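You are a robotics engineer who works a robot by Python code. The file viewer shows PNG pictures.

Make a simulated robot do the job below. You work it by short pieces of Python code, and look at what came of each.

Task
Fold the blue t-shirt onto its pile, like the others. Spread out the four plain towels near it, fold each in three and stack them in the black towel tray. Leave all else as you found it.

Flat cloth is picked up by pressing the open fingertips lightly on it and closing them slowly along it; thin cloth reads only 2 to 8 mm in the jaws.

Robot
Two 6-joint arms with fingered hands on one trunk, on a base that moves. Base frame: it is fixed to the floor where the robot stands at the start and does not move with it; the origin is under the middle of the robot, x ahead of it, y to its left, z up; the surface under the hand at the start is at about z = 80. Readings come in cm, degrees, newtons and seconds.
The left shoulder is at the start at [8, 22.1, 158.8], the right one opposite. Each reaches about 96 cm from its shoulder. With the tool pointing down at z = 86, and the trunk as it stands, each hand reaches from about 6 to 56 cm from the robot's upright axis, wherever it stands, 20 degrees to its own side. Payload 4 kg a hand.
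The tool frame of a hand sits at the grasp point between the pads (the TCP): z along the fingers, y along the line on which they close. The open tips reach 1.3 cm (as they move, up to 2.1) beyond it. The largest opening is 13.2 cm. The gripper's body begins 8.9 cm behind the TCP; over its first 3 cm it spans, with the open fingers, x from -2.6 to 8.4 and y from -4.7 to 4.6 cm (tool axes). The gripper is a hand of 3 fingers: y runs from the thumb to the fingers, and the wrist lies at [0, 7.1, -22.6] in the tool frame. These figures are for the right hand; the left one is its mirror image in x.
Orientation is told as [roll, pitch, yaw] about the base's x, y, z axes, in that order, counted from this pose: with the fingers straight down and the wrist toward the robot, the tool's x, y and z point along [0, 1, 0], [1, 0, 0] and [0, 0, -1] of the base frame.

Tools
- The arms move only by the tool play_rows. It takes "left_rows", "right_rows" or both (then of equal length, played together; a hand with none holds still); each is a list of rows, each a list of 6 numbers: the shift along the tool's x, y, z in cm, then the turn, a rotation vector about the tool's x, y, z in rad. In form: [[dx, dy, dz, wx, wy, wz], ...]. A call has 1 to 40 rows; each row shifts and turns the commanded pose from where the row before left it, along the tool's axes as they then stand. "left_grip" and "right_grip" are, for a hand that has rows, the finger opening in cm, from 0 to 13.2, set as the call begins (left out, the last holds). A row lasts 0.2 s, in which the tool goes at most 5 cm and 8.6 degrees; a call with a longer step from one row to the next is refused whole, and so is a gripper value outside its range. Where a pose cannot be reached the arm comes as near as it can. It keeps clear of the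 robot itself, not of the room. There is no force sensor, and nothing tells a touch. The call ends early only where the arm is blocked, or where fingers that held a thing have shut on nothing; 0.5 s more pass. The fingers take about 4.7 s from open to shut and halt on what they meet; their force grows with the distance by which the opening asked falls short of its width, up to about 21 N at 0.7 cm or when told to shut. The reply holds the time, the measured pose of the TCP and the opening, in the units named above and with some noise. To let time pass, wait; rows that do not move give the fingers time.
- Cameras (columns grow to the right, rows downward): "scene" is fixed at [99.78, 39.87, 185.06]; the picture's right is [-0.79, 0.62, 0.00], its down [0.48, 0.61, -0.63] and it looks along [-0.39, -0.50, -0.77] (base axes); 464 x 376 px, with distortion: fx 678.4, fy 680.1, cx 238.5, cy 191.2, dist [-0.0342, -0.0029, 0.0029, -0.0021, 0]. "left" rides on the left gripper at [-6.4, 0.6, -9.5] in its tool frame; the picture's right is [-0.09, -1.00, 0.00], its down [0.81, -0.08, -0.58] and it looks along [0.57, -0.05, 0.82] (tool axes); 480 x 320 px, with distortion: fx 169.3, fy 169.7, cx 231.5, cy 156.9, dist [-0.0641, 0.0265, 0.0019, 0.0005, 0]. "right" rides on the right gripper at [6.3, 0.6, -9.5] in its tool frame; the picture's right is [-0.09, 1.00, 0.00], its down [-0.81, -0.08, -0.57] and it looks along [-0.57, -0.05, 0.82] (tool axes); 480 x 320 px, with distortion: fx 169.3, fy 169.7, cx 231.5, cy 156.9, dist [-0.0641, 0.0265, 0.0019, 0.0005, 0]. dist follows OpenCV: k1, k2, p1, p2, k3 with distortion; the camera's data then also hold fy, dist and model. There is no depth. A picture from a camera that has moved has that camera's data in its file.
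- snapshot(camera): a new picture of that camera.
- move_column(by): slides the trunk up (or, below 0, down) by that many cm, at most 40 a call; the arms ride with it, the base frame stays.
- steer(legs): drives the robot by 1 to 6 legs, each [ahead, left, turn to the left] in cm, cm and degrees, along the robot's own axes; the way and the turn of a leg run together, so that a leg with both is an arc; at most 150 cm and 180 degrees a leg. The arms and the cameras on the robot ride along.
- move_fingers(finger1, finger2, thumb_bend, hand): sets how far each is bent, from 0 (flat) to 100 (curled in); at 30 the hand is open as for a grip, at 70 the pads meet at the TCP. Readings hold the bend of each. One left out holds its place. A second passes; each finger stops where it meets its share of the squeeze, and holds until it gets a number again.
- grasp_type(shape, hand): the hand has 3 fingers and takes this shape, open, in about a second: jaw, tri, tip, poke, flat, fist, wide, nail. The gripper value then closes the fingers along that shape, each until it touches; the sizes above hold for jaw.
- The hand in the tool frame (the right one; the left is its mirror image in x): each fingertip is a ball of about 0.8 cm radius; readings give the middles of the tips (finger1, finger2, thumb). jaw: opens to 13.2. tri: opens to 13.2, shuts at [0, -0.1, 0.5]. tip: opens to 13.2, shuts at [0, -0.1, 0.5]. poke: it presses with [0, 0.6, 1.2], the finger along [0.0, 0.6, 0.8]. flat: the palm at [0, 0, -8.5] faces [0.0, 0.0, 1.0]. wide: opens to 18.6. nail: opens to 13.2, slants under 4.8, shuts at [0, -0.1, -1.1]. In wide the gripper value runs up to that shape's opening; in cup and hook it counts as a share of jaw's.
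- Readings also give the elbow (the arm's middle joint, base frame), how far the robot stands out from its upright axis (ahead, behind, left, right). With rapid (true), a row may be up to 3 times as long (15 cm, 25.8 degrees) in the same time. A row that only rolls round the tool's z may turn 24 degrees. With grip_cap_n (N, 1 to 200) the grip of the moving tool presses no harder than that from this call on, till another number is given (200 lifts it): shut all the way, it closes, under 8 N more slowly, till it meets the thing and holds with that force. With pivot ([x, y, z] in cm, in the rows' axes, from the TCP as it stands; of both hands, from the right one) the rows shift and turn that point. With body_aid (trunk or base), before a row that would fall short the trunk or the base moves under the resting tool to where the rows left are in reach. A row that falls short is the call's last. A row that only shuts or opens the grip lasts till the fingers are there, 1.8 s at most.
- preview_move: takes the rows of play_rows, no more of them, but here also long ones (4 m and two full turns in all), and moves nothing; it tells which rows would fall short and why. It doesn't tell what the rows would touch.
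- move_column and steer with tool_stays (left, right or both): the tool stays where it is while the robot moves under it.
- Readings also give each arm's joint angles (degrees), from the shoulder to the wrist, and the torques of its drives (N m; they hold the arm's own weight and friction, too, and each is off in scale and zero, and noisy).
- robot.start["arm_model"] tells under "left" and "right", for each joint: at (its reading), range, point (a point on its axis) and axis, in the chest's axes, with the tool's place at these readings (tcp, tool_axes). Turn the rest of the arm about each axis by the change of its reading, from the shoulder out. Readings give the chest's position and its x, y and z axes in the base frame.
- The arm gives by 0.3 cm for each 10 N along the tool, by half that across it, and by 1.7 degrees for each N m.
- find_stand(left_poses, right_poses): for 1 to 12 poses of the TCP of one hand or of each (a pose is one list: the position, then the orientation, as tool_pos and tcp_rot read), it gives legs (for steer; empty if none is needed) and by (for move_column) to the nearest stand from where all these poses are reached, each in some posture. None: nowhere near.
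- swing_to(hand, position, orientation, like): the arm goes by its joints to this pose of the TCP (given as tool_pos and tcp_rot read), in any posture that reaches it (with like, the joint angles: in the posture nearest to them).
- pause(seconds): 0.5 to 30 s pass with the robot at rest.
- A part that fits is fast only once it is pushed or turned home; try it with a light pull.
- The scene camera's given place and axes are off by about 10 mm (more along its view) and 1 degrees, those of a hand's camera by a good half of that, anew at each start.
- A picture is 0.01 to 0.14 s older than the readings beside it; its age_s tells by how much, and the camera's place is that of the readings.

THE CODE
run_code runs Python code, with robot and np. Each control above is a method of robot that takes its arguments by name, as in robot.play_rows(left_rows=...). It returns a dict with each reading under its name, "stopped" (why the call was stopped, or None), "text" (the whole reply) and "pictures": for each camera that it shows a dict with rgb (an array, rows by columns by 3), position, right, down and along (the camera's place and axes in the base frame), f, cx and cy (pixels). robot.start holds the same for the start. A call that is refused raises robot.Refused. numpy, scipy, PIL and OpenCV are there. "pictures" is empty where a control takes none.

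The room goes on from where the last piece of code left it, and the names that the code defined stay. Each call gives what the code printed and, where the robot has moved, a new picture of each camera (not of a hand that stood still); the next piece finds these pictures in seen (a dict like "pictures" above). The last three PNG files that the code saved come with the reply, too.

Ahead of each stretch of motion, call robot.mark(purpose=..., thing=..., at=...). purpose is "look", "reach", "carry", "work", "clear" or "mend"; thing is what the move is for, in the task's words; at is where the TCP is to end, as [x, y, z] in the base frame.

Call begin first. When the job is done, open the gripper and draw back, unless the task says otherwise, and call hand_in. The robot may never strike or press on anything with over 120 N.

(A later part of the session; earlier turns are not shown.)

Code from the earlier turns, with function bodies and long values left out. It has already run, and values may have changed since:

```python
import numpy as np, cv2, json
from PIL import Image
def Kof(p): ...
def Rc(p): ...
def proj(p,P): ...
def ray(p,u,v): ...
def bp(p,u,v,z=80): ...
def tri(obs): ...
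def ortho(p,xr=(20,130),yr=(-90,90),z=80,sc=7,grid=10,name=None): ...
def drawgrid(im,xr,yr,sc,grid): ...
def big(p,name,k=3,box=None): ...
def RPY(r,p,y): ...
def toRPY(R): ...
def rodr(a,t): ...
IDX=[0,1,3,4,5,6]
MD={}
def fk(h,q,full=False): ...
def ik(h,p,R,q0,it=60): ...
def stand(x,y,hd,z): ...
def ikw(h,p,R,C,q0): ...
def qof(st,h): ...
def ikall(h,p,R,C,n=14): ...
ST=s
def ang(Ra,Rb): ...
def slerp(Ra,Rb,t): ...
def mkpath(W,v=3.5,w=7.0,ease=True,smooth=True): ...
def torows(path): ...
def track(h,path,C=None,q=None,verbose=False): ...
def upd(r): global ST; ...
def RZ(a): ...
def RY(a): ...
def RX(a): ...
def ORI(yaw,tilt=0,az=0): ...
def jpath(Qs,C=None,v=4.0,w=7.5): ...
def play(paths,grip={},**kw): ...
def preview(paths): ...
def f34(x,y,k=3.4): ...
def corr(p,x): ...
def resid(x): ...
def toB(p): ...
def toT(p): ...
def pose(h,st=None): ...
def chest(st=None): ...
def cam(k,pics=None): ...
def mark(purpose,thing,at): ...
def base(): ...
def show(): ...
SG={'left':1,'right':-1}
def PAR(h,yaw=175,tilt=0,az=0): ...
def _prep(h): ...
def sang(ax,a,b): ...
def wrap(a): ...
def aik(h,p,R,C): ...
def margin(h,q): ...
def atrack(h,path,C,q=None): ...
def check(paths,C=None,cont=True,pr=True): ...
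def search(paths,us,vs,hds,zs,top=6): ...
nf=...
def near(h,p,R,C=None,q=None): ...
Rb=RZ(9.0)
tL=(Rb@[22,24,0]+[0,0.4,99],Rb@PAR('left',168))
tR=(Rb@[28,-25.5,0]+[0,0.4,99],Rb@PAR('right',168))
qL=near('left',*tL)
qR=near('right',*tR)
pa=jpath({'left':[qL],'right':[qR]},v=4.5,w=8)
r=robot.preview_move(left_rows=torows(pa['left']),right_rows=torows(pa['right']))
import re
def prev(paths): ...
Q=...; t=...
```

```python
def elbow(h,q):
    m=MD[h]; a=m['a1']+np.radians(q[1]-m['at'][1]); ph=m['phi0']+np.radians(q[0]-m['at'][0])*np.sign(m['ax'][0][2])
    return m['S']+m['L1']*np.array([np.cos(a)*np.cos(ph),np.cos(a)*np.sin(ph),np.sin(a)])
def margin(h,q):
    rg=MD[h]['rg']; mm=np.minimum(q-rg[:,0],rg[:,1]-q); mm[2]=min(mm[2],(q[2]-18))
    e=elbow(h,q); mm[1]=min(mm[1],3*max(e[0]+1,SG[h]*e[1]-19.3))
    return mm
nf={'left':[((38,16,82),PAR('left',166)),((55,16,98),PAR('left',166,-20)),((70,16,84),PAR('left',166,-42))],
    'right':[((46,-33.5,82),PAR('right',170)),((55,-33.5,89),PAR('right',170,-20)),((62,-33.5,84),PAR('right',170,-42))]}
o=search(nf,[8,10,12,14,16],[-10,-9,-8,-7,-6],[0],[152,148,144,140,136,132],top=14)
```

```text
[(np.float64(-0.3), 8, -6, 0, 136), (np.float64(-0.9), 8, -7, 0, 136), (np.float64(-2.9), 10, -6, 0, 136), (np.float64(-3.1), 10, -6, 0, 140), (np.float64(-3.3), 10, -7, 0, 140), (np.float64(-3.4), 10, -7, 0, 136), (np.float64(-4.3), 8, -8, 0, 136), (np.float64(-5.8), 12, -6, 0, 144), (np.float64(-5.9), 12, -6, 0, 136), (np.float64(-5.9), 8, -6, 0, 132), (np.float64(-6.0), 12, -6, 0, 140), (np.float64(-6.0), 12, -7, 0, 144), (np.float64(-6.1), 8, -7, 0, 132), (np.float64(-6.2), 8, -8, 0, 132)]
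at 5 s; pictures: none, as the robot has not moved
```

```python
nf={'left':[((38,16,82),PAR('left',166,8)),((55,16,98),PAR('left',166,-20)),((69.5,16,84),PAR('left',166,-35))],
    'right':[((46,-33.5,82),PAR('right',170,5)),((55,-33.5,89),PAR('right',170,-20)),((61,-33.5,84),PAR('right',170,-42))]}
o=search(nf,[5,6,7,8,9,10],[-9,-8,-7,-6],[0],[146,143,140,137,134],top=8)
tL=(Rb@[32,23,0]+[0,0.4,102],Rb@PAR('left',166,15)); tR=(Rb@[38,-26.5,0]+[0,0.4,102],Rb@PAR('right',170,5))
qL=near('left',*tL); qR=near('right',*tR); print(qL,qR)
pa=jpath({'left':[qL],'right':[qR]},v=4.5,w=8)
check(pa); t=prev(pa); print(t)
if t.startswith('every row') and min(p[0][2] for h in pa for p in pa[h])>93:
    mark('reach','the blue t-shirt',tL[0]); play(pa,{'left':3.6,'right':3.6}); show(); print(ST['left_fingertips'],ST['right_fingertips'],ST['stands out'],ST['left_bend'])
```

```text
[(np.float64(0.7), 5, -6, 0, 137), (np.float64(-0.4), 6, -6, 0, 137), (np.float64(-0.5), 6, -6, 0, 140), (np.float64(-0.7), 5, -6, 0, 134), (np.float64(-1.0), 5, -7, 0, 137), (np.float64(-1.0), 5, -7, 0, 134), (np.float64(-1.4), 6, -6, 0, 134), (np.float64(-1.6), 7, -6, 0, 143)]
None None
Traceback (most recent call last):
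  File "code16", line 7, in <module>
    pa=jpath({'left':[qL],'right':[qR]},v=4.5,w=8)
  File "code5", line 9, in jpath
    Q=np.array([qof(ST,h)]+list(Qs[h])); d=np.r_[0,np.cumsum(np.linalg.norm(np.diff(Q,axis=0),axis=1)+1e-3)]; d/=d[-1]
ValueError: setting an array element with a sequence. The requested array has an inhomogeneous shape after 1 dimensions. The detected shape was (2,) + inhomogeneous part.
at 5 s; pictures: none, as the robot has not moved
```

```python
for h,t in [('left',tL),('right',tR)]:
    for a in aik(h,*t,chest()): print(h,a.round(0),margin(h,a).round(0),elbow(h,a).round(1))
C=stand(8,-6,0,140)
for h in nf:
    for q in atrack(h,nf[h],C): print(h,q.round(0),margin(h,q).round(0),elbow(h,q).round(1))
```

```text
left [  14.  -41.  127. -147.   39.  -46.] [ 93.  -7.  20.  17.  76. 126.] [-13.5  16.9 -30.7]
left [ 14. -41. 127.  33. -39. 134.] [ 93.  -7.  20. 131.  76.  38.] [-13.5  16.9 -30.7]
right [  14.  -25.  123. -161.   56.  -29.] [ 93.  -1.  24.   3.  59. 143.] [ -4.5 -19.  -35.5]
right [ 14. -25. 123.  19. -56. 151.] [ 93.  -1.  24. 145.  59.  21.] [ -4.5 -19.  -35.5]
left [  7. -41. 128.  21. -42. 148.] [100.   0.  19. 143.  73.  24.] [-14.   19.4 -30.8]
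left [   2.   11.  116.   10. -108.  170.] [105.  58.  31. 154.   7.   2.] [ 18.4  22.6 -36.1]
left [  1.  41.  43.   9. -80. 166.] [106.  83.  25. 155.  35.   6.] [ 34.9  22.9 -25.9]
right [ 18. -25. 120.  23. -56. 146.] [ 89.  -3.  27. 141.  59.  26.] [ -4.1 -18.3 -35.6]
right [  9.   6. 106.  10. -94. 164.] [ 98.  48.  41. 154.  21.   8.] [ 15.1 -23.3 -36.9]
right [  7.  28.  62.   6. -94. 166.] [100.  89.  44. 158.  21.   6.] [ 28.5 -24.6 -31.2]
at 5 s; pictures: none, as the robot has not moved
```

```python
tL=(np.array([28.5,18,99.]),PAR('left',152,15)); tR=(np.array([42,-31,95.]),PAR('right',176,0))
qL=near('left',*tL); qR=near('right',*tR); print(qL,qR)
pa=jpath({'left':[qL],'right':[qR]},v=4.5,w=8)
check(pa); t=prev(pa); print(t)
check({'left':[((38,16,82),PAR('left',155)),((55,16,96),PAR('left',160,-15))],'right':[((46,-33.5,82),PAR('right',180)),((53,-33.5,88),PAR('right',176,-15))]})
if t.startswith('every row') and min(p[0][2] for h in pa for p in pa[h])>93:
    mark('reach','the blue t-shirt',tL[0]); play(pa,{'left':3.6,'right':3.6}); show(); print(ST['left_fingertips'],ST['right_fingertips'],ST['stands out'],ST['left_bend'])
```

```text
[-17.25992698 -39.70103668 122.08674812  21.60606112 -31.40263883
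 144.34684635] [ 33.86724626 -18.20203564 107.17993633  22.29859519 -54.80012396
 143.85437494]
left n 18 margin 9 (row 10 j2) maxstep 4 q0 [16.0, 14.0, 128.0, 52.0, -95.0, 82.0] qend [-17.0, -40.0, 122.0, 22.0, -31.0, 144.0] elbow zmin 121 wrist umax 38 zmin 119
right n 18 margin 6 (row 18 j2) maxstep 4 q0 [24.0, 17.0, 124.0, 58.0, -99.0, 77.0] qend [34.0, -18.0, 107.0, 22.0, -55.0, 144.0] elbow zmin 121 wrist umax 49 zmin 118
every row is in reach
left n 1 margin 8 (row 1 j6) maxstep 33 q0 [-18.0, -10.0, 77.0, 21.0, -30.0, 149.0] qend [-14.0, 20.0, 68.0, 12.0, -64.0, 164.0] elbow zmin 121 wrist umax 54 zmin 105
right n 1 margin 19 (row 1 j6) maxstep 22 q0 [34.0, -5.0, 73.0, 29.0, -34.0, 135.0] qend [27.0, 10.0, 68.0, 12.0, -55.0, 153.0] elbow zmin 121 wrist umax 52 zmin 105
t 10.3 stopped None base(T) [-0.   0.4  9. ] chest z 158.74
  left [28.49 18.03 98.97] z [ 0.26  0.   -0.97] y [-0.85  0.47 -0.23] gap 3.53 q [-17.0, -40.0, 122.0, 22.0, -31.0, 144.0]
  right [ 41.92 -30.87  94.96] z [-0.    0.01 -1.  ] y [-1.   -0.07  0.  ] gap 3.5 q [34.0, -18.0, 107.0, 23.0, -55.0, 144.0]
[[-1.21, 2.65, 0.62], [1.19, 2.53, 0.61], [0.01, -2.73, 0.44]] [[1.16, 2.57, 0.49], [-1.15, 2.5, 0.54], [-0.03, -2.68, 0.43]] [43.0, 29.0, 35.0, 46.0] [59.0, 59.0, 59.0]
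at 10 s; pictures: scene, right, left
```

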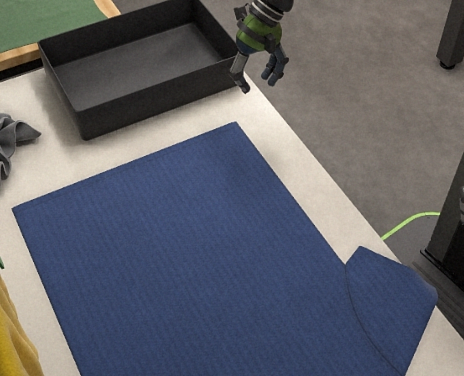

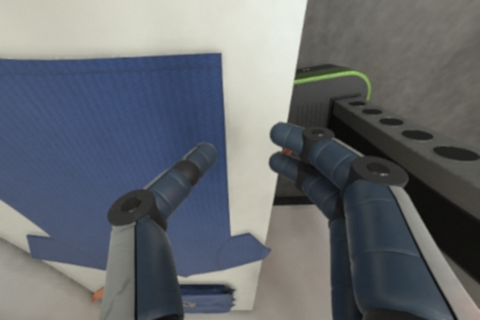

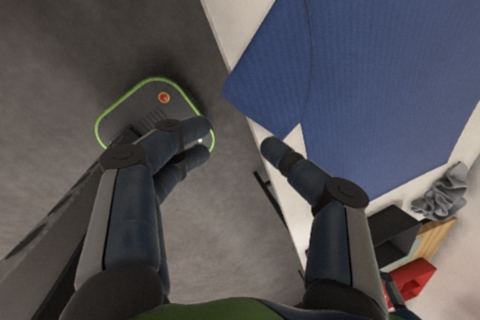

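```python
L2,R2=cam('left'),cam('right'); print(L2['position'])
big(L2,'l.png',3.2)
a=ortho(L2,xr=(-40,100),yr=(-130,90),sc=3.5,z=0,grid=20); b=ortho(L2,xr=(-40,100),yr=(-130,90),sc=3.5,z=24,grid=20)
Image.fromarray(np.hstack([a,b])).save('a.png')
a=ortho(L2,xr=(25,60),yr=(-5,35),sc=18,z=80.3,grid=5); b=ortho(R2,xr=(25,60),yr=(-55,-15),sc=18,z=80.3,grid=5)
Image.fromarray(np.hstack([a,b])).save('b.png')
```

```text
[ 28.14317538  24.09648734 109.43037741]
at 10 s; pictures: l.png, a.png, b.png
```

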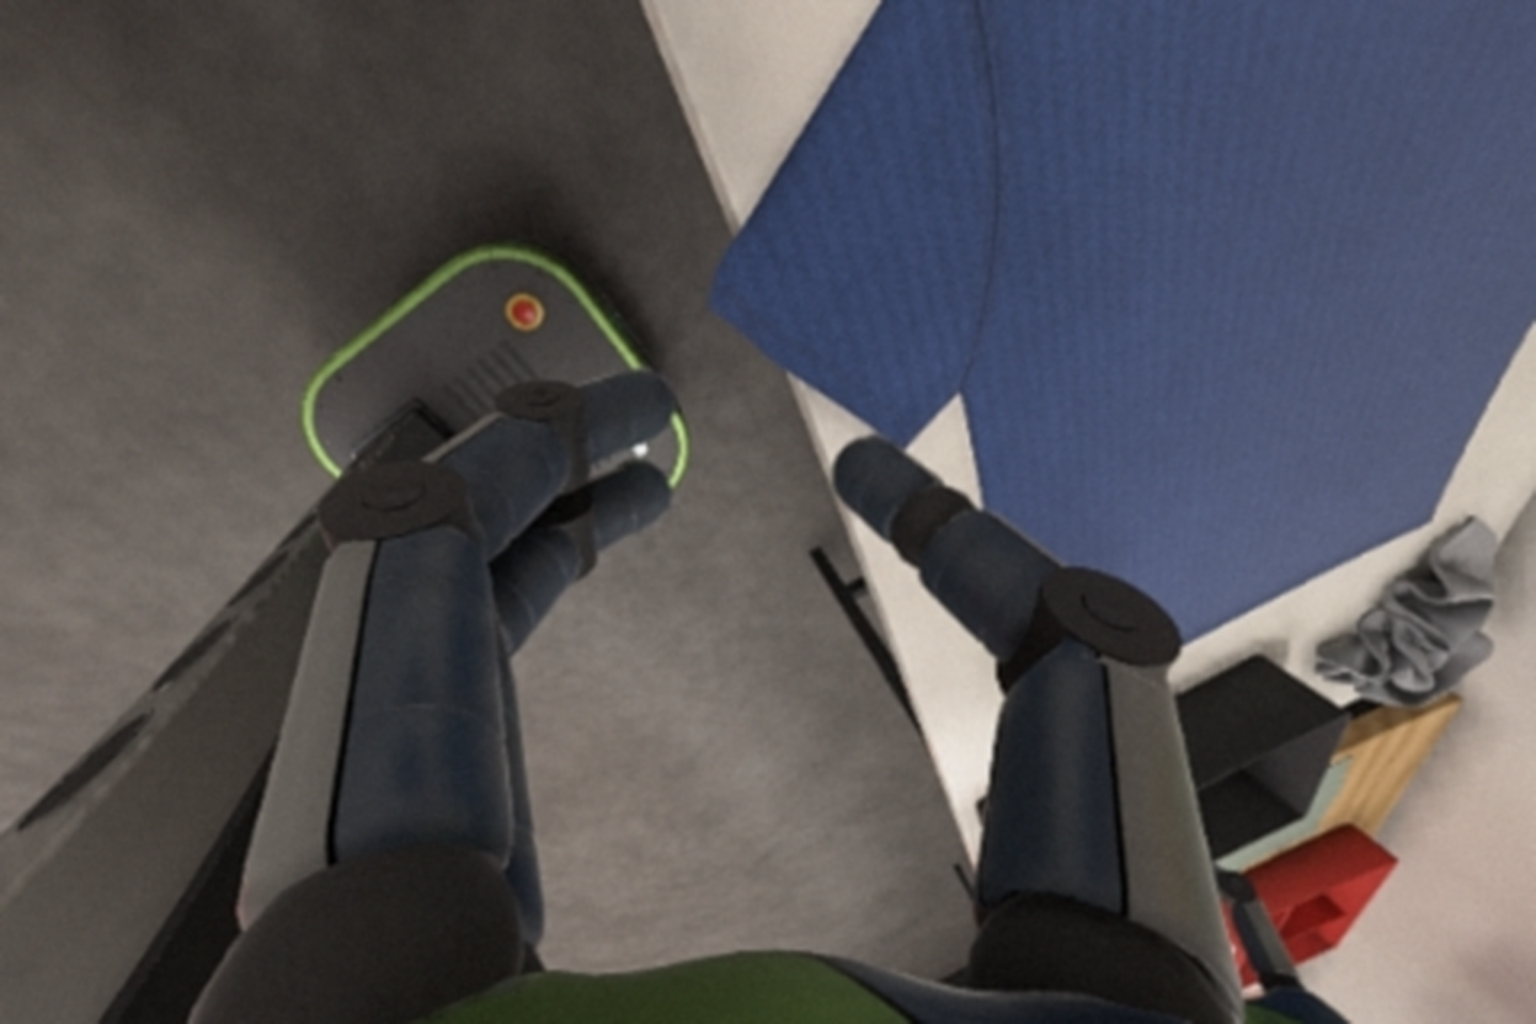

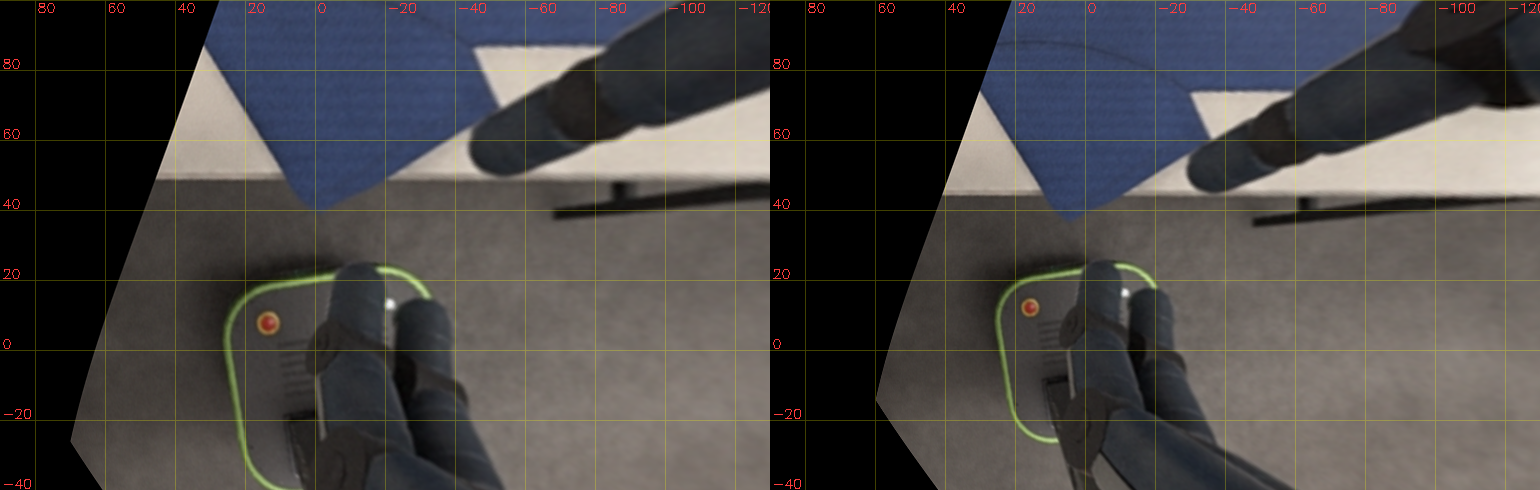

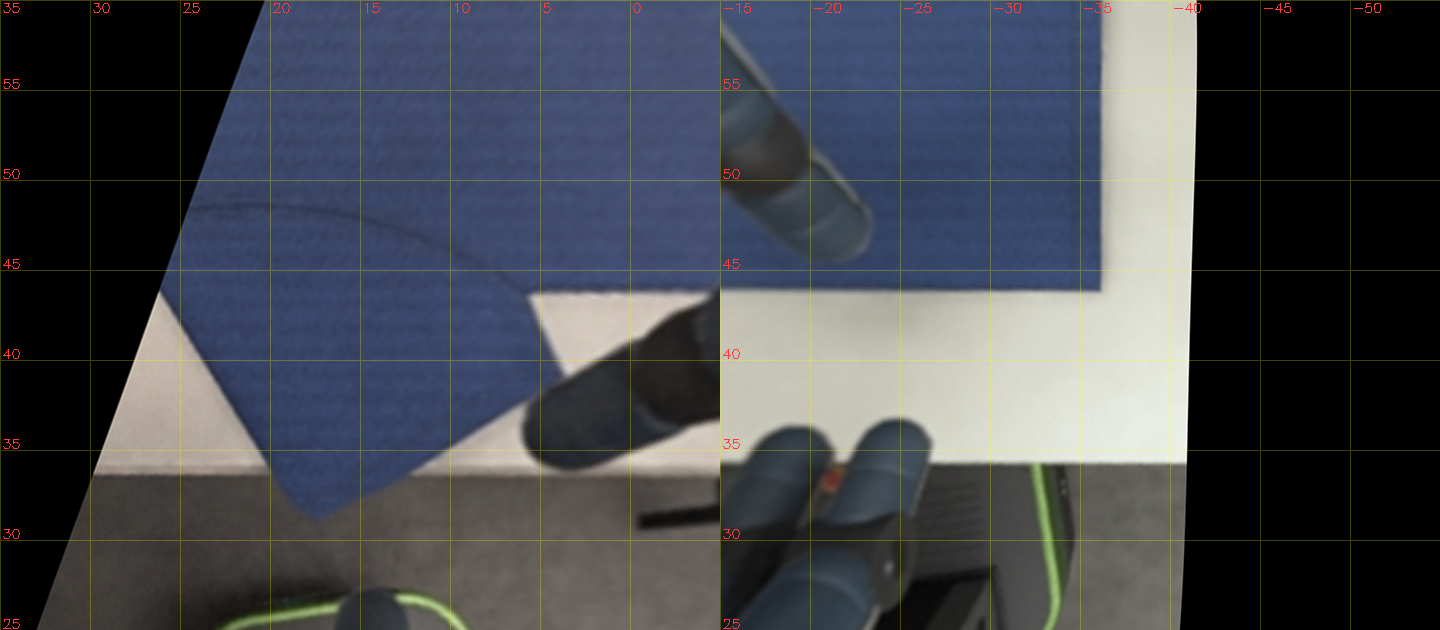

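```python
CMD={h:pose(h) for h in SG}
def sync(): 
    for h in SG: CMD[h]=pose(h)
def plan(W,v=3.5,w=7.0,free=True,**k):
    "W: hand-> waypoints (without start)"
    return mkpath({h:[pose(h) if free else CMD[h]]+[(np.array(p,float),R) for p,R in W[h]] for h in W},v,w,**k)
def run(pa,grip={},chk=True,**kw):
    if chk:
        n=len(next(iter(pa.values())))
        t=prev({h:pa[h][:41] for h in pa})
        if not t.startswith('every row') or (n>41 and check(pa,pr=False)<-0.5):
            check(pa); raise RuntimeError('NOT RUN: '+t[:400])
    r=play(pa,grip,**kw)
    for h in pa: CMD[h]=pa[h][-1]
    if r['stopped']: sync()
    return r
def tau(h): return np.array(ST[h+'_joint torques'])[IDX]
def jac(h):
    C=chest(); pp,RR,pts,axs=fk(h,qof(ST,h),True); return C[1]@np.cross(axs,pp-pts).T/100
def force(h,t0):
    return np.linalg.lstsq(jac(h).T,-(tau(h)-t0),rcond=None)[0].round(1)
def tips(h):
    p,R=pose(h); return (p+np.array(ST[h+'_fingertips'])@R.T).round(2)
gL=(np.array([37.9,16.3,82.3]),PAR('left',156)); gR=(np.array([46.9,-33.6,82.3]),PAR('right',180))
mark('reach','the blue t-shirt',gL[0])
pa=plan({'left':[(gL[0]+[-1,0,5],gL[1]),gL],'right':[(gR[0]+[-.5,0,4],gR[1]),gR]},v=[3.5,1.8])
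run(pa); show(); T0={h:tau(h) for h in SG}
for dz in [0.5,0.25]:
    run(plan({h:[(CMD[h][0]-[0,0,dz],CMD[h][1])] for h in SG},v=0.3,free=False),chk=False)
    for h in SG: print(h,'cmd',CMD[h][0][2].round(2),'meas',pose(h)[0].round(2),'F',force(h,T0[h]),(tau(h)-T0[h]).round(2),tips(h)[:,2],ST[h+'_bend'])
```

```text
t 12.6 stopped None base(T) [-0.   0.4  9. ] chest z 158.74
  left [37.93 16.28 82.22] z [-0. -0. -1.] y [-0.92  0.4   0.  ] gap 3.53 q [-17.0, -10.0, 78.0, 20.0, -31.0, 151.0]
  right [ 47.03 -33.63  82.26] z [-0.  0. -1.] y [-1. -0.  0.] gap 3.5 q [34.0, -4.0, 73.0, 29.0, -35.0, 136.0]
left cmd 81.8 meas [37.91 16.33 81.73] F [ 0.7 -0.8 -0.8] [ 0.28 -0.32 -0.03 -0.08 -0.13  0.03] [81.12 81.13 81.28] [59.0, 59.0, 59.0]
right cmd 81.8 meas [ 47.03 -33.59  81.75] F [ 0.8 -1.2 -1.2] [-0.52 -0.52  0.04 -0.13 -0.14  0.04] [81.2  81.22 81.32] [59.0, 59.0, 59.0]
left cmd 81.55 meas [37.92 16.32 81.61] F [-1.3 -1.2  4.5] [ 0.7  -0.55 -1.26 -0.07 -0.18  0.03] [81.11 81.15 81.16] [59.0, 59.0, 59.0]
right cmd 81.55 meas [ 46.95 -33.59  81.63] F [-1.6 -1.5  4.5] [-0.94 -1.   -1.28 -0.17 -0.3   0.04] [81.08 81.17 81.2 ] [59.0, 59.0, 59.0]
at 15 s; pictures: scene, right, left
```

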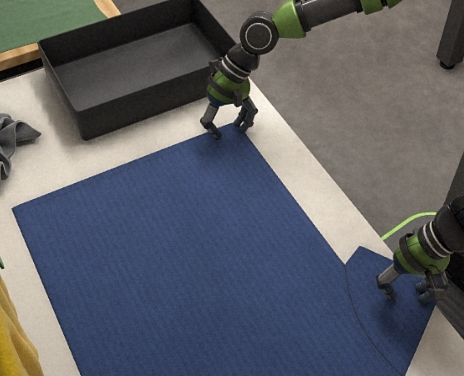

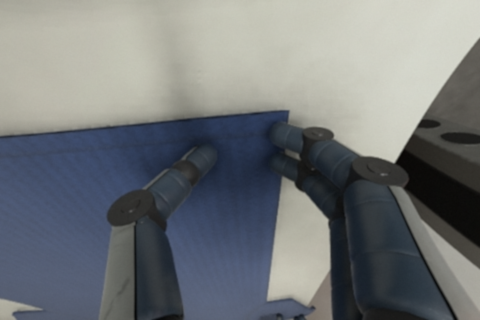

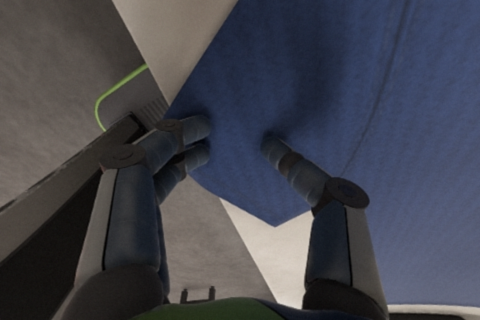

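```python
def pinch(hs,gap,keep='thumb',dz=0.0,extra=3,**kw):
    "close, shifting the hand so that one side stays where it is"
    n=max(2,int(np.ceil(gap/2/0.28))); pa={}
    for h in hs:
        k=keep[h] if isinstance(keep,dict) else keep
        p,R=CMD[h]; d=R[:,1].copy(); d[2]=0; d/=np.linalg.norm(d); d=d*{'thumb':-1,'fingers':1,'none':0}[k]*(gap/2-0.2)+[0,0,dz]
        pa[h]=[(p+d*min(1,i/n),R) for i in range(n+extra+1)]
    r=run(pa,{h:0 for h in hs},chk=False,**kw)
    for h in hs: print(h,'gap',ST[h+'_finger_gap'],'bend',ST[h+'_bend'],'z',pose(h)[0].round(2),'tips',ST[h+'_fingertips'])
    return r
mark('work','the blue t-shirt',CMD['left'][0])
pinch(['left','right'],3.55)
for h in SG: print(force(h,T0[h]))
```

```text
left gap 0.0 bend [71.0, 71.0, 70.0] z [39.41 15.62 81.67] tips [[-1.26, 0.57, 0.66], [1.22, 0.49, 0.55], [-0.06, -0.74, 0.5]]
right gap 0.0 bend [71.0, 71.0, 70.0] z [ 48.56 -33.59  81.65] tips [[1.18, 0.6, 0.58], [-1.24, 0.52, 0.66], [0.01, -0.75, 0.42]]
[-1.7  0.5  6.9]
[-1.9  0.4  7.1]
at 17 s; pictures: scene, right, left
```

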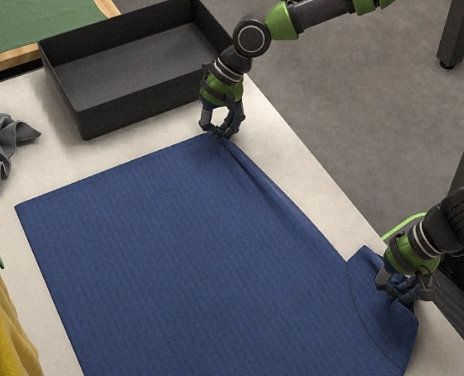

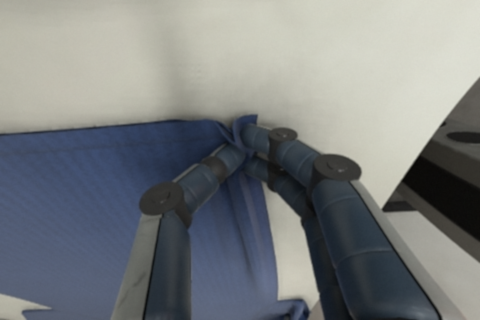

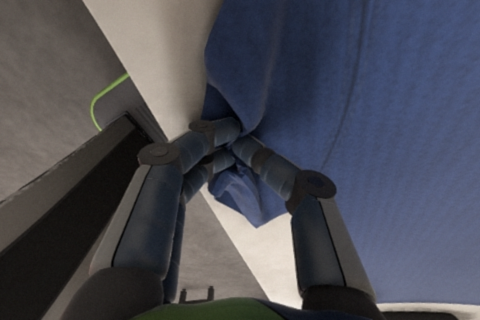

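```python
W={'left':[((43,15.6,87.5),PAR('left',157,-3)),((54,15.6,94.5),PAR('left',160,-14))],
   'right':[((50,-33.6,84.3),PAR('right',179,-4)),((54.5,-33.6,87),PAR('right',176,-17))]}
mark('work','the blue t-shirt',W['left'][-1][0])
run(plan(W,v=2.0,free=False)); show()
```

```text
t 20.2 stopped None base(T) [-0.   0.4  9. ] chest z 158.74
  left [54.04 15.63 94.4 ] z [-0.24  0.   -0.97] y [-0.91  0.34  0.23] gap 0.0 q [-15.0, 17.0, 69.0, 12.0, -61.0, 164.0]
  right [ 54.59 -33.59  87.  ] z [-0.29  0.   -0.96] y [-0.95 -0.07  0.29] gap 0.0 q [27.0, 14.0, 61.0, 12.0, -54.0, 154.0]
at 20 s; pictures: scene, right, left
```

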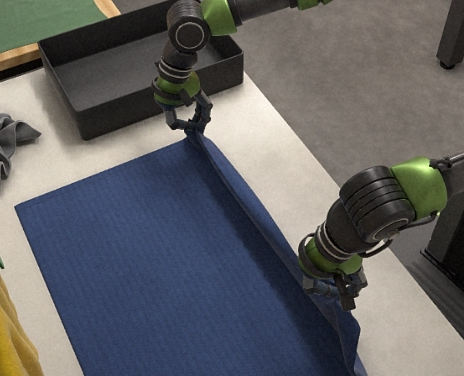

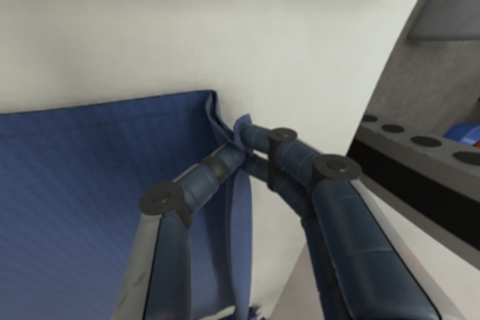

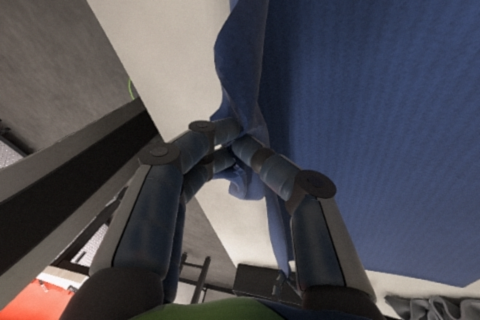

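```python
def leg(u,v,hd):
    b=base(); d=RZ(-b[2])@np.array([u-b[0],v-b[1],0]); th=np.radians(hd-b[2])
    V=np.eye(2) if abs(th)<1e-4 else np.array([[np.sin(th),-(1-np.cos(th))],[1-np.cos(th),np.sin(th)]])/th
    a=np.linalg.solve(V,d[:2]); return [float(a[0]),float(a[1]),float(hd-b[2])]
def drive(u,v,hd=0,stay=None):
    kw={'tool_stays':stay} if stay else {}
    r=upd(robot.steer(legs=[leg(u,v,hd)],**kw)); sync()
    if r['stopped']: print('STOPPED',r['stopped'])
    return r
def column(z,stay=None):
    kw={'tool_stays':stay} if stay else {}
    r=upd(robot.move_column(by=float(z-ST['chest position'][2]),**kw)); sync()
    if r['stopped']: print('STOPPED',r['stopped'])
    return r
nf={'left':[pose('left'),((69.8,15.6,84),PAR('left',166,-45))],'right':[pose('right'),((61,-33.6,83.8),PAR('right',172,-50))]}
o=search(nf,[22,24,26],[-8],[0],[158.7,155,152,149,146],top=15)
for t in np.linspace(0,1,5): print(check({h:[pose(h)] for h in SG},stand(24*t,-8*t,9*(1-t),158.7),pr=False))
print(leg(24,-8,0))
```

```text
[(np.float64(3.3), 22, -8, 0, 149), (np.float64(3.3), 22, -8, 0, 146), (np.float64(3.2), 22, -8, 0, 155), (np.float64(3.2), 22, -8, 0, 152), (np.float64(1.8), 24, -8, 0, 146), (np.float64(1.7), 24, -8, 0, 149), (np.float64(1.6), 24, -8, 0, 155), (np.float64(1.6), 24, -8, 0, 152), (np.float64(0.0), 26, -8, 0, 158.7), (np.float64(0.0), 26, -8, 0, 146), (np.float64(-0.2), 26, -8, 0, 155), (np.float64(-0.2), 26, -8, 0, 149), (np.float64(-0.3), 26, -8, 0, 152), (-99, 24, -8, 0, 158.7), (-99, 22, -8, 0, 158.7)]
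7.895804508631386
9.15933674595874
11.880918071064116
8.278601064748546
1.8096490536050531
[23.325160449129957, -10.21982333631887, -8.950000000000001]
at 20 s; pictures: none, as the robot has not moved
```

```python
mark('work','the blue t-shirt',pose('left')[0])
r=drive(23.5,-7.5,0,'both'); show()
if not r['stopped']:
    r=column(149,'both'); show()
```

```text
t 26.1 stopped None base(T) [23.6 -7.9  0.1] chest z 158.74
  left [54.   15.67 94.38] z [-0.25 -0.   -0.97] y [-0.91  0.34  0.23] gap 0.0 q [10.0, -25.0, 112.0, 18.0, -67.0, 147.0]
  right [ 54.53 -33.56  86.98] z [-0.29 -0.   -0.96] y [-0.95 -0.06  0.29] gap 0.0 q [10.0, -20.0, 97.0, 8.0, -55.0, 163.0]
t 28.4 stopped None base(T) [23.6 -7.9  0.1] chest z 149.17
  left [53.98 15.66 94.4 ] z [-0.25 -0.   -0.97] y [-0.91  0.34  0.23] gap 0.0 q [10.0, -25.0, 128.0, 17.0, -82.0, 152.0]
  right [ 54.48 -33.59  86.99] z [-0.29 -0.   -0.96] y [-0.95 -0.06  0.29] gap 0.0 q [10.0, -23.0, 115.0, 7.0, -70.0, 165.0]
at 29 s; pictures: scene
```

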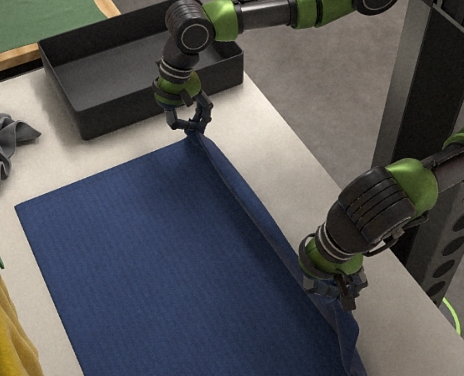

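```python
SC=cam('scene'); print(bp(SC,14.3,204.6,80.35).round(1),bp(SC,81,375,80.35).round(1),'was',bp(SC,10.7,207.8,80.35).round(1))
W={'left':[((63,15.6,91),PAR('left',164,-30)),((69.3,15.6,83.8),PAR('left',167,-42))],
   'right':[((58,-33.6,85.8),PAR('right',174,-32)),((60.6,-33.6,83.5),PAR('right',172,-44))]}
mark('work','the blue t-shirt',W['left'][-1][0])
run(plan(W,v=2.0,w=5)); show()
```

```text
[ 92.7 -36.4  80.3] [93.3  2.9 80.4] was [ 93.6 -36.   80.4]
t 31.4 stopped None base(T) [23.6 -7.9  0.1] chest z 149.17
  left [69.37 15.56 83.84] z [-0.67 -0.   -0.74] y [-0.73  0.22  0.65] gap 0.0 q [3.0, 17.0, 64.0, 8.0, -84.0, 166.0]
  right [ 60.69 -33.54  83.48] z [-0.7  -0.   -0.72] y [-0.71 -0.14  0.69] gap 0.0 q [7.0, 4.0, 80.0, 5.0, -89.0, 167.0]
at 32 s; pictures: scene, right, left
```

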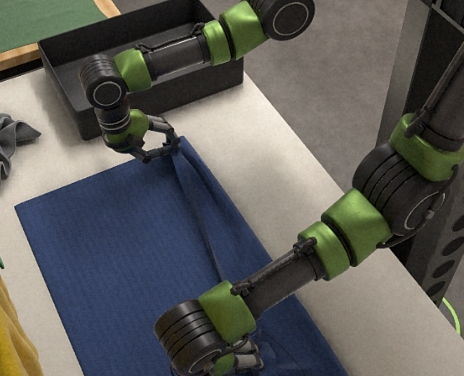

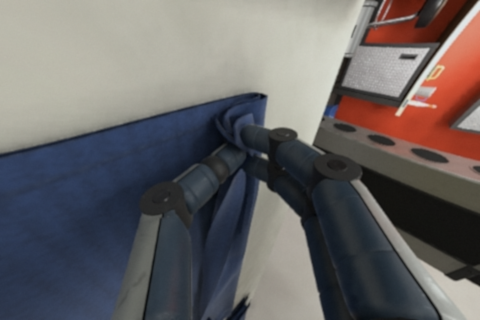

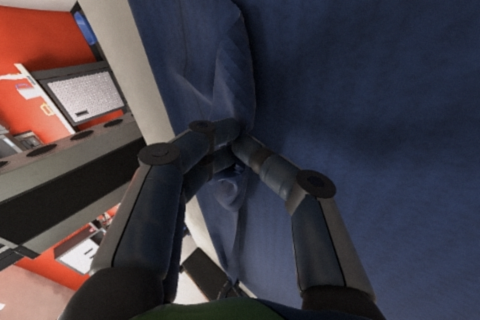

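```python
def view(keys,xr,yr,sc=9,z=80.6,name='a.png',grid=5,pics=None,horiz=False):
    ims=[ortho(cam(k,pics),xr=xr,yr=yr,sc=sc,z=z,grid=grid) for k in keys]
    Image.fromarray((np.hstack if horiz else np.vstack)(ims)).save(name)
view(['scene','left'],(45,98),(-45,40),sc=11,z=80.8)
big(seen['scene'],'b.png',4,(100,100,400,376))
```

```text
at 32 s; pictures: a.png, b.png
```

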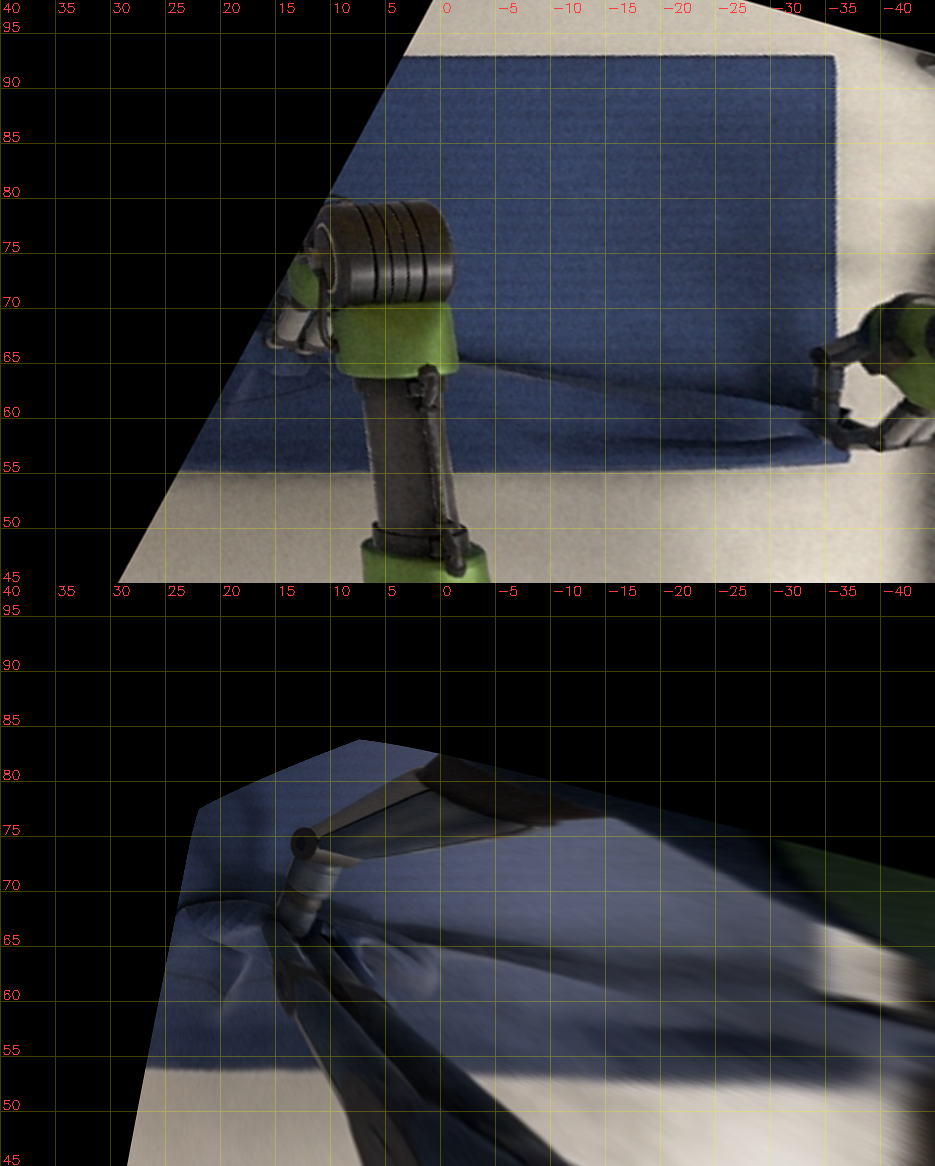

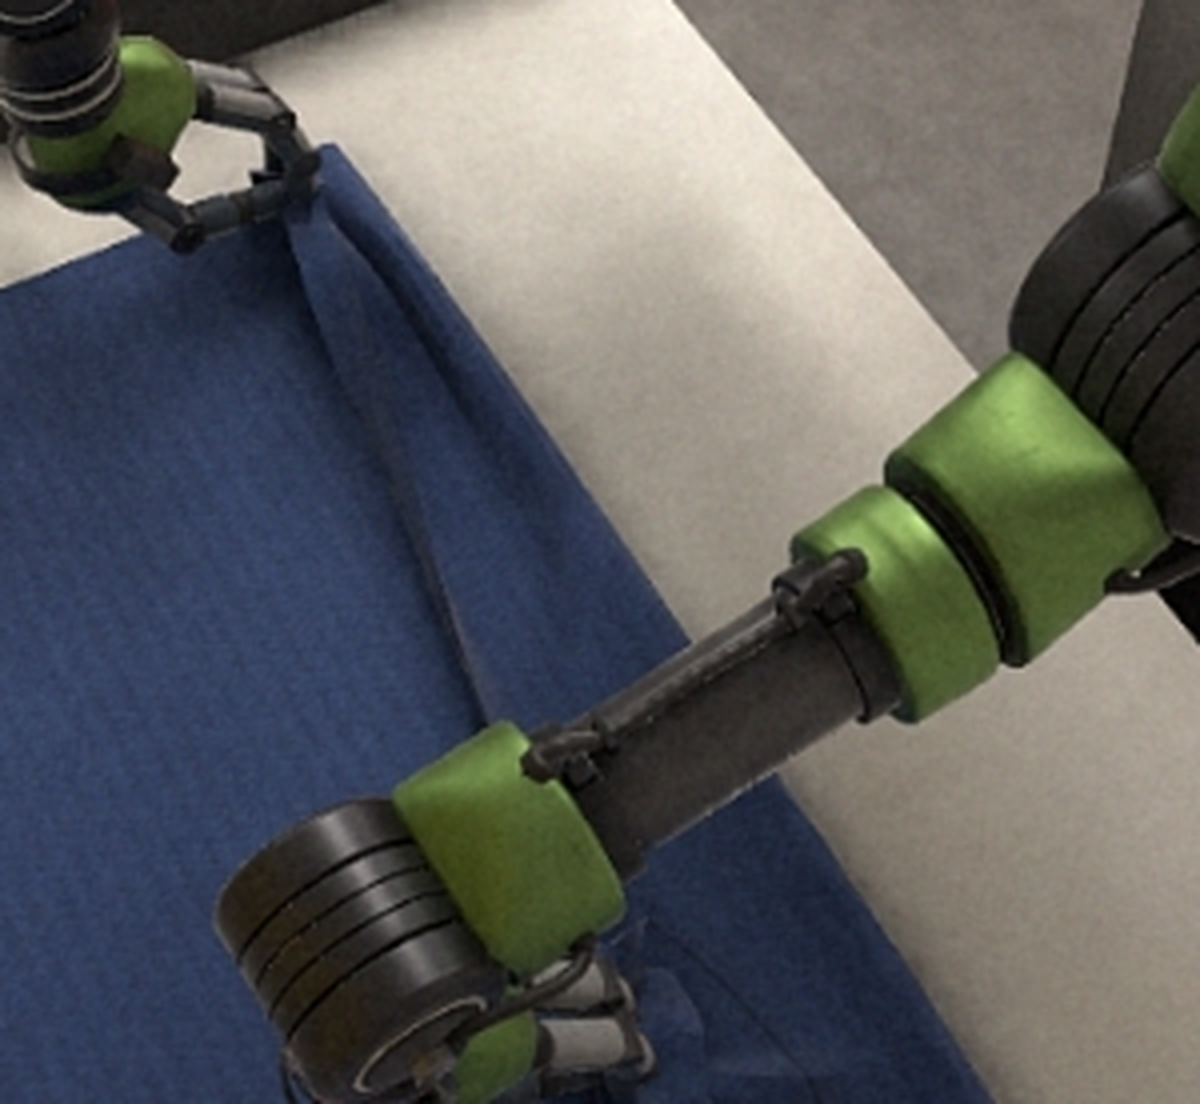

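```python
pL,pR=CMD['left'],CMD['right']
W={'left':[(pL[0]+[0.3,0,0.6],PAR('left',167,-34)),(pL[0]+[2.0,0,0.2],PAR('left',167,-16)),(pL[0]+[5,0,-0.8],PAR('left',167,-2)),(pL[0]+[10,0,-0.6],PAR('left',167,0)),((80,15,100),PAR('left',166,10))],
   'right':[(pR[0]+[0.3,0,0.6],PAR('right',172,-35)),(pR[0]+[1.5,0,0.1],PAR('right',172,-16)),(pR[0]+[3.5,0,-0.9],PAR('right',172,-2)),(pR[0]+[8,0,-0.9],PAR('right',172,0)),((78,-32,100),PAR('right',170,10))]}
pa=plan(W,v=[0.4,1,1.5,2,3.5],w=5,free=False); check(pa)
mark('clear','the blue t-shirt',W['left'][-1][0])
run(pa,{'left':2.6,'right':2.6}); show()
```

```text
left n 19 margin 6 (row 0 j6) maxstep 7 q0 [3.0, 17.0, 63.0, 8.0, -84.0, 166.0] qend [3.0, 2.0, 110.0, 13.0, -64.0, 161.0] elbow zmin 112 wrist umax 79 zmin 105
right n 19 margin 5 (row 0 j6) maxstep 6 q0 [7.0, 4.0, 80.0, 5.0, -89.0, 167.0] qend [6.0, -2.0, 114.0, 12.0, -64.0, 164.0] elbow zmin 112 wrist umax 71 zmin 105
t 35.9 stopped None base(T) [23.6 -7.9  0.1] chest z 149.17
  left [ 80.    15.01 100.01] z [ 0.17  0.   -0.98] y [-0.96  0.24 -0.17] gap 2.74 q [4.0, 1.0, 111.0, 13.0, -64.0, 161.0]
  right [ 78.05 -31.94  99.97] z [ 0.17  0.   -0.99] y [-0.97 -0.17 -0.17] gap 2.62 q [5.0, -2.0, 114.0, 12.0, -64.0, 164.0]
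at 36 s; pictures: scene, right, left
```

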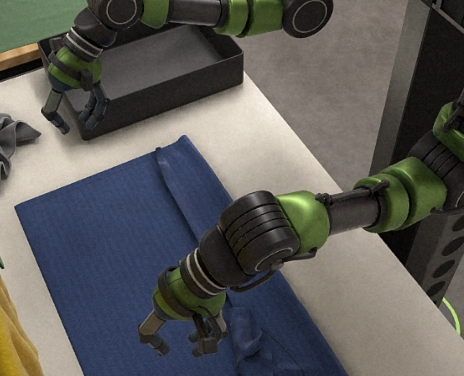

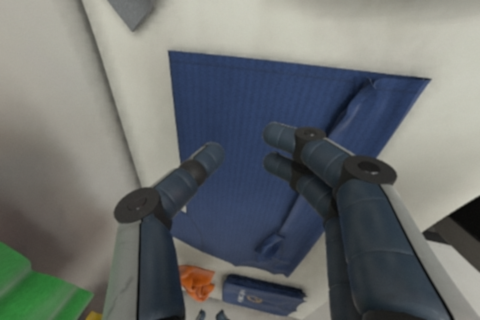

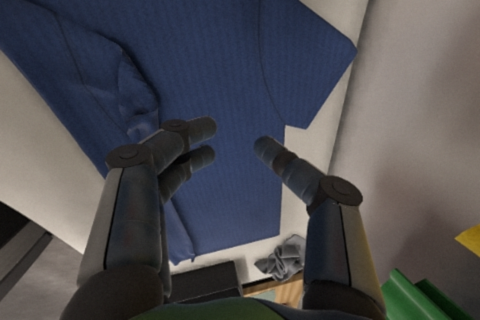

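```python
def enh(im,g=0.6):
    return (255*(im/255.)**g).astype(np.uint8)
def big(p,name,k=3,box=None,g=1):
    im=Image.fromarray(enh(p['rgb'],g))
    if box: im=im.crop(box)
    im.resize((int(im.width*k),int(im.height*k)),Image.LANCZOS).save(name)
def view(keys,xr,yr,sc=9,z=80.6,name='a.png',grid=5,pics=None,horiz=False,g=1):
    ims=[enh(ortho(cam(k,pics),xr=xr,yr=yr,sc=sc,z=z,grid=grid),g) for k in keys]
    Image.fromarray((np.hstack if horiz else np.vstack)(ims)).save(name)
view(['left','right'],(50,108),(-42,38),sc=11,z=80.8,g=.7)
big(seen['scene'],'b.png',4,(110,110,380,376),g=.7)
big(seen['left'],'c.png',5,(20,0,220,170),g=.6)
```

```text
at 36 s; pictures: a.png, b.png, c.png
```

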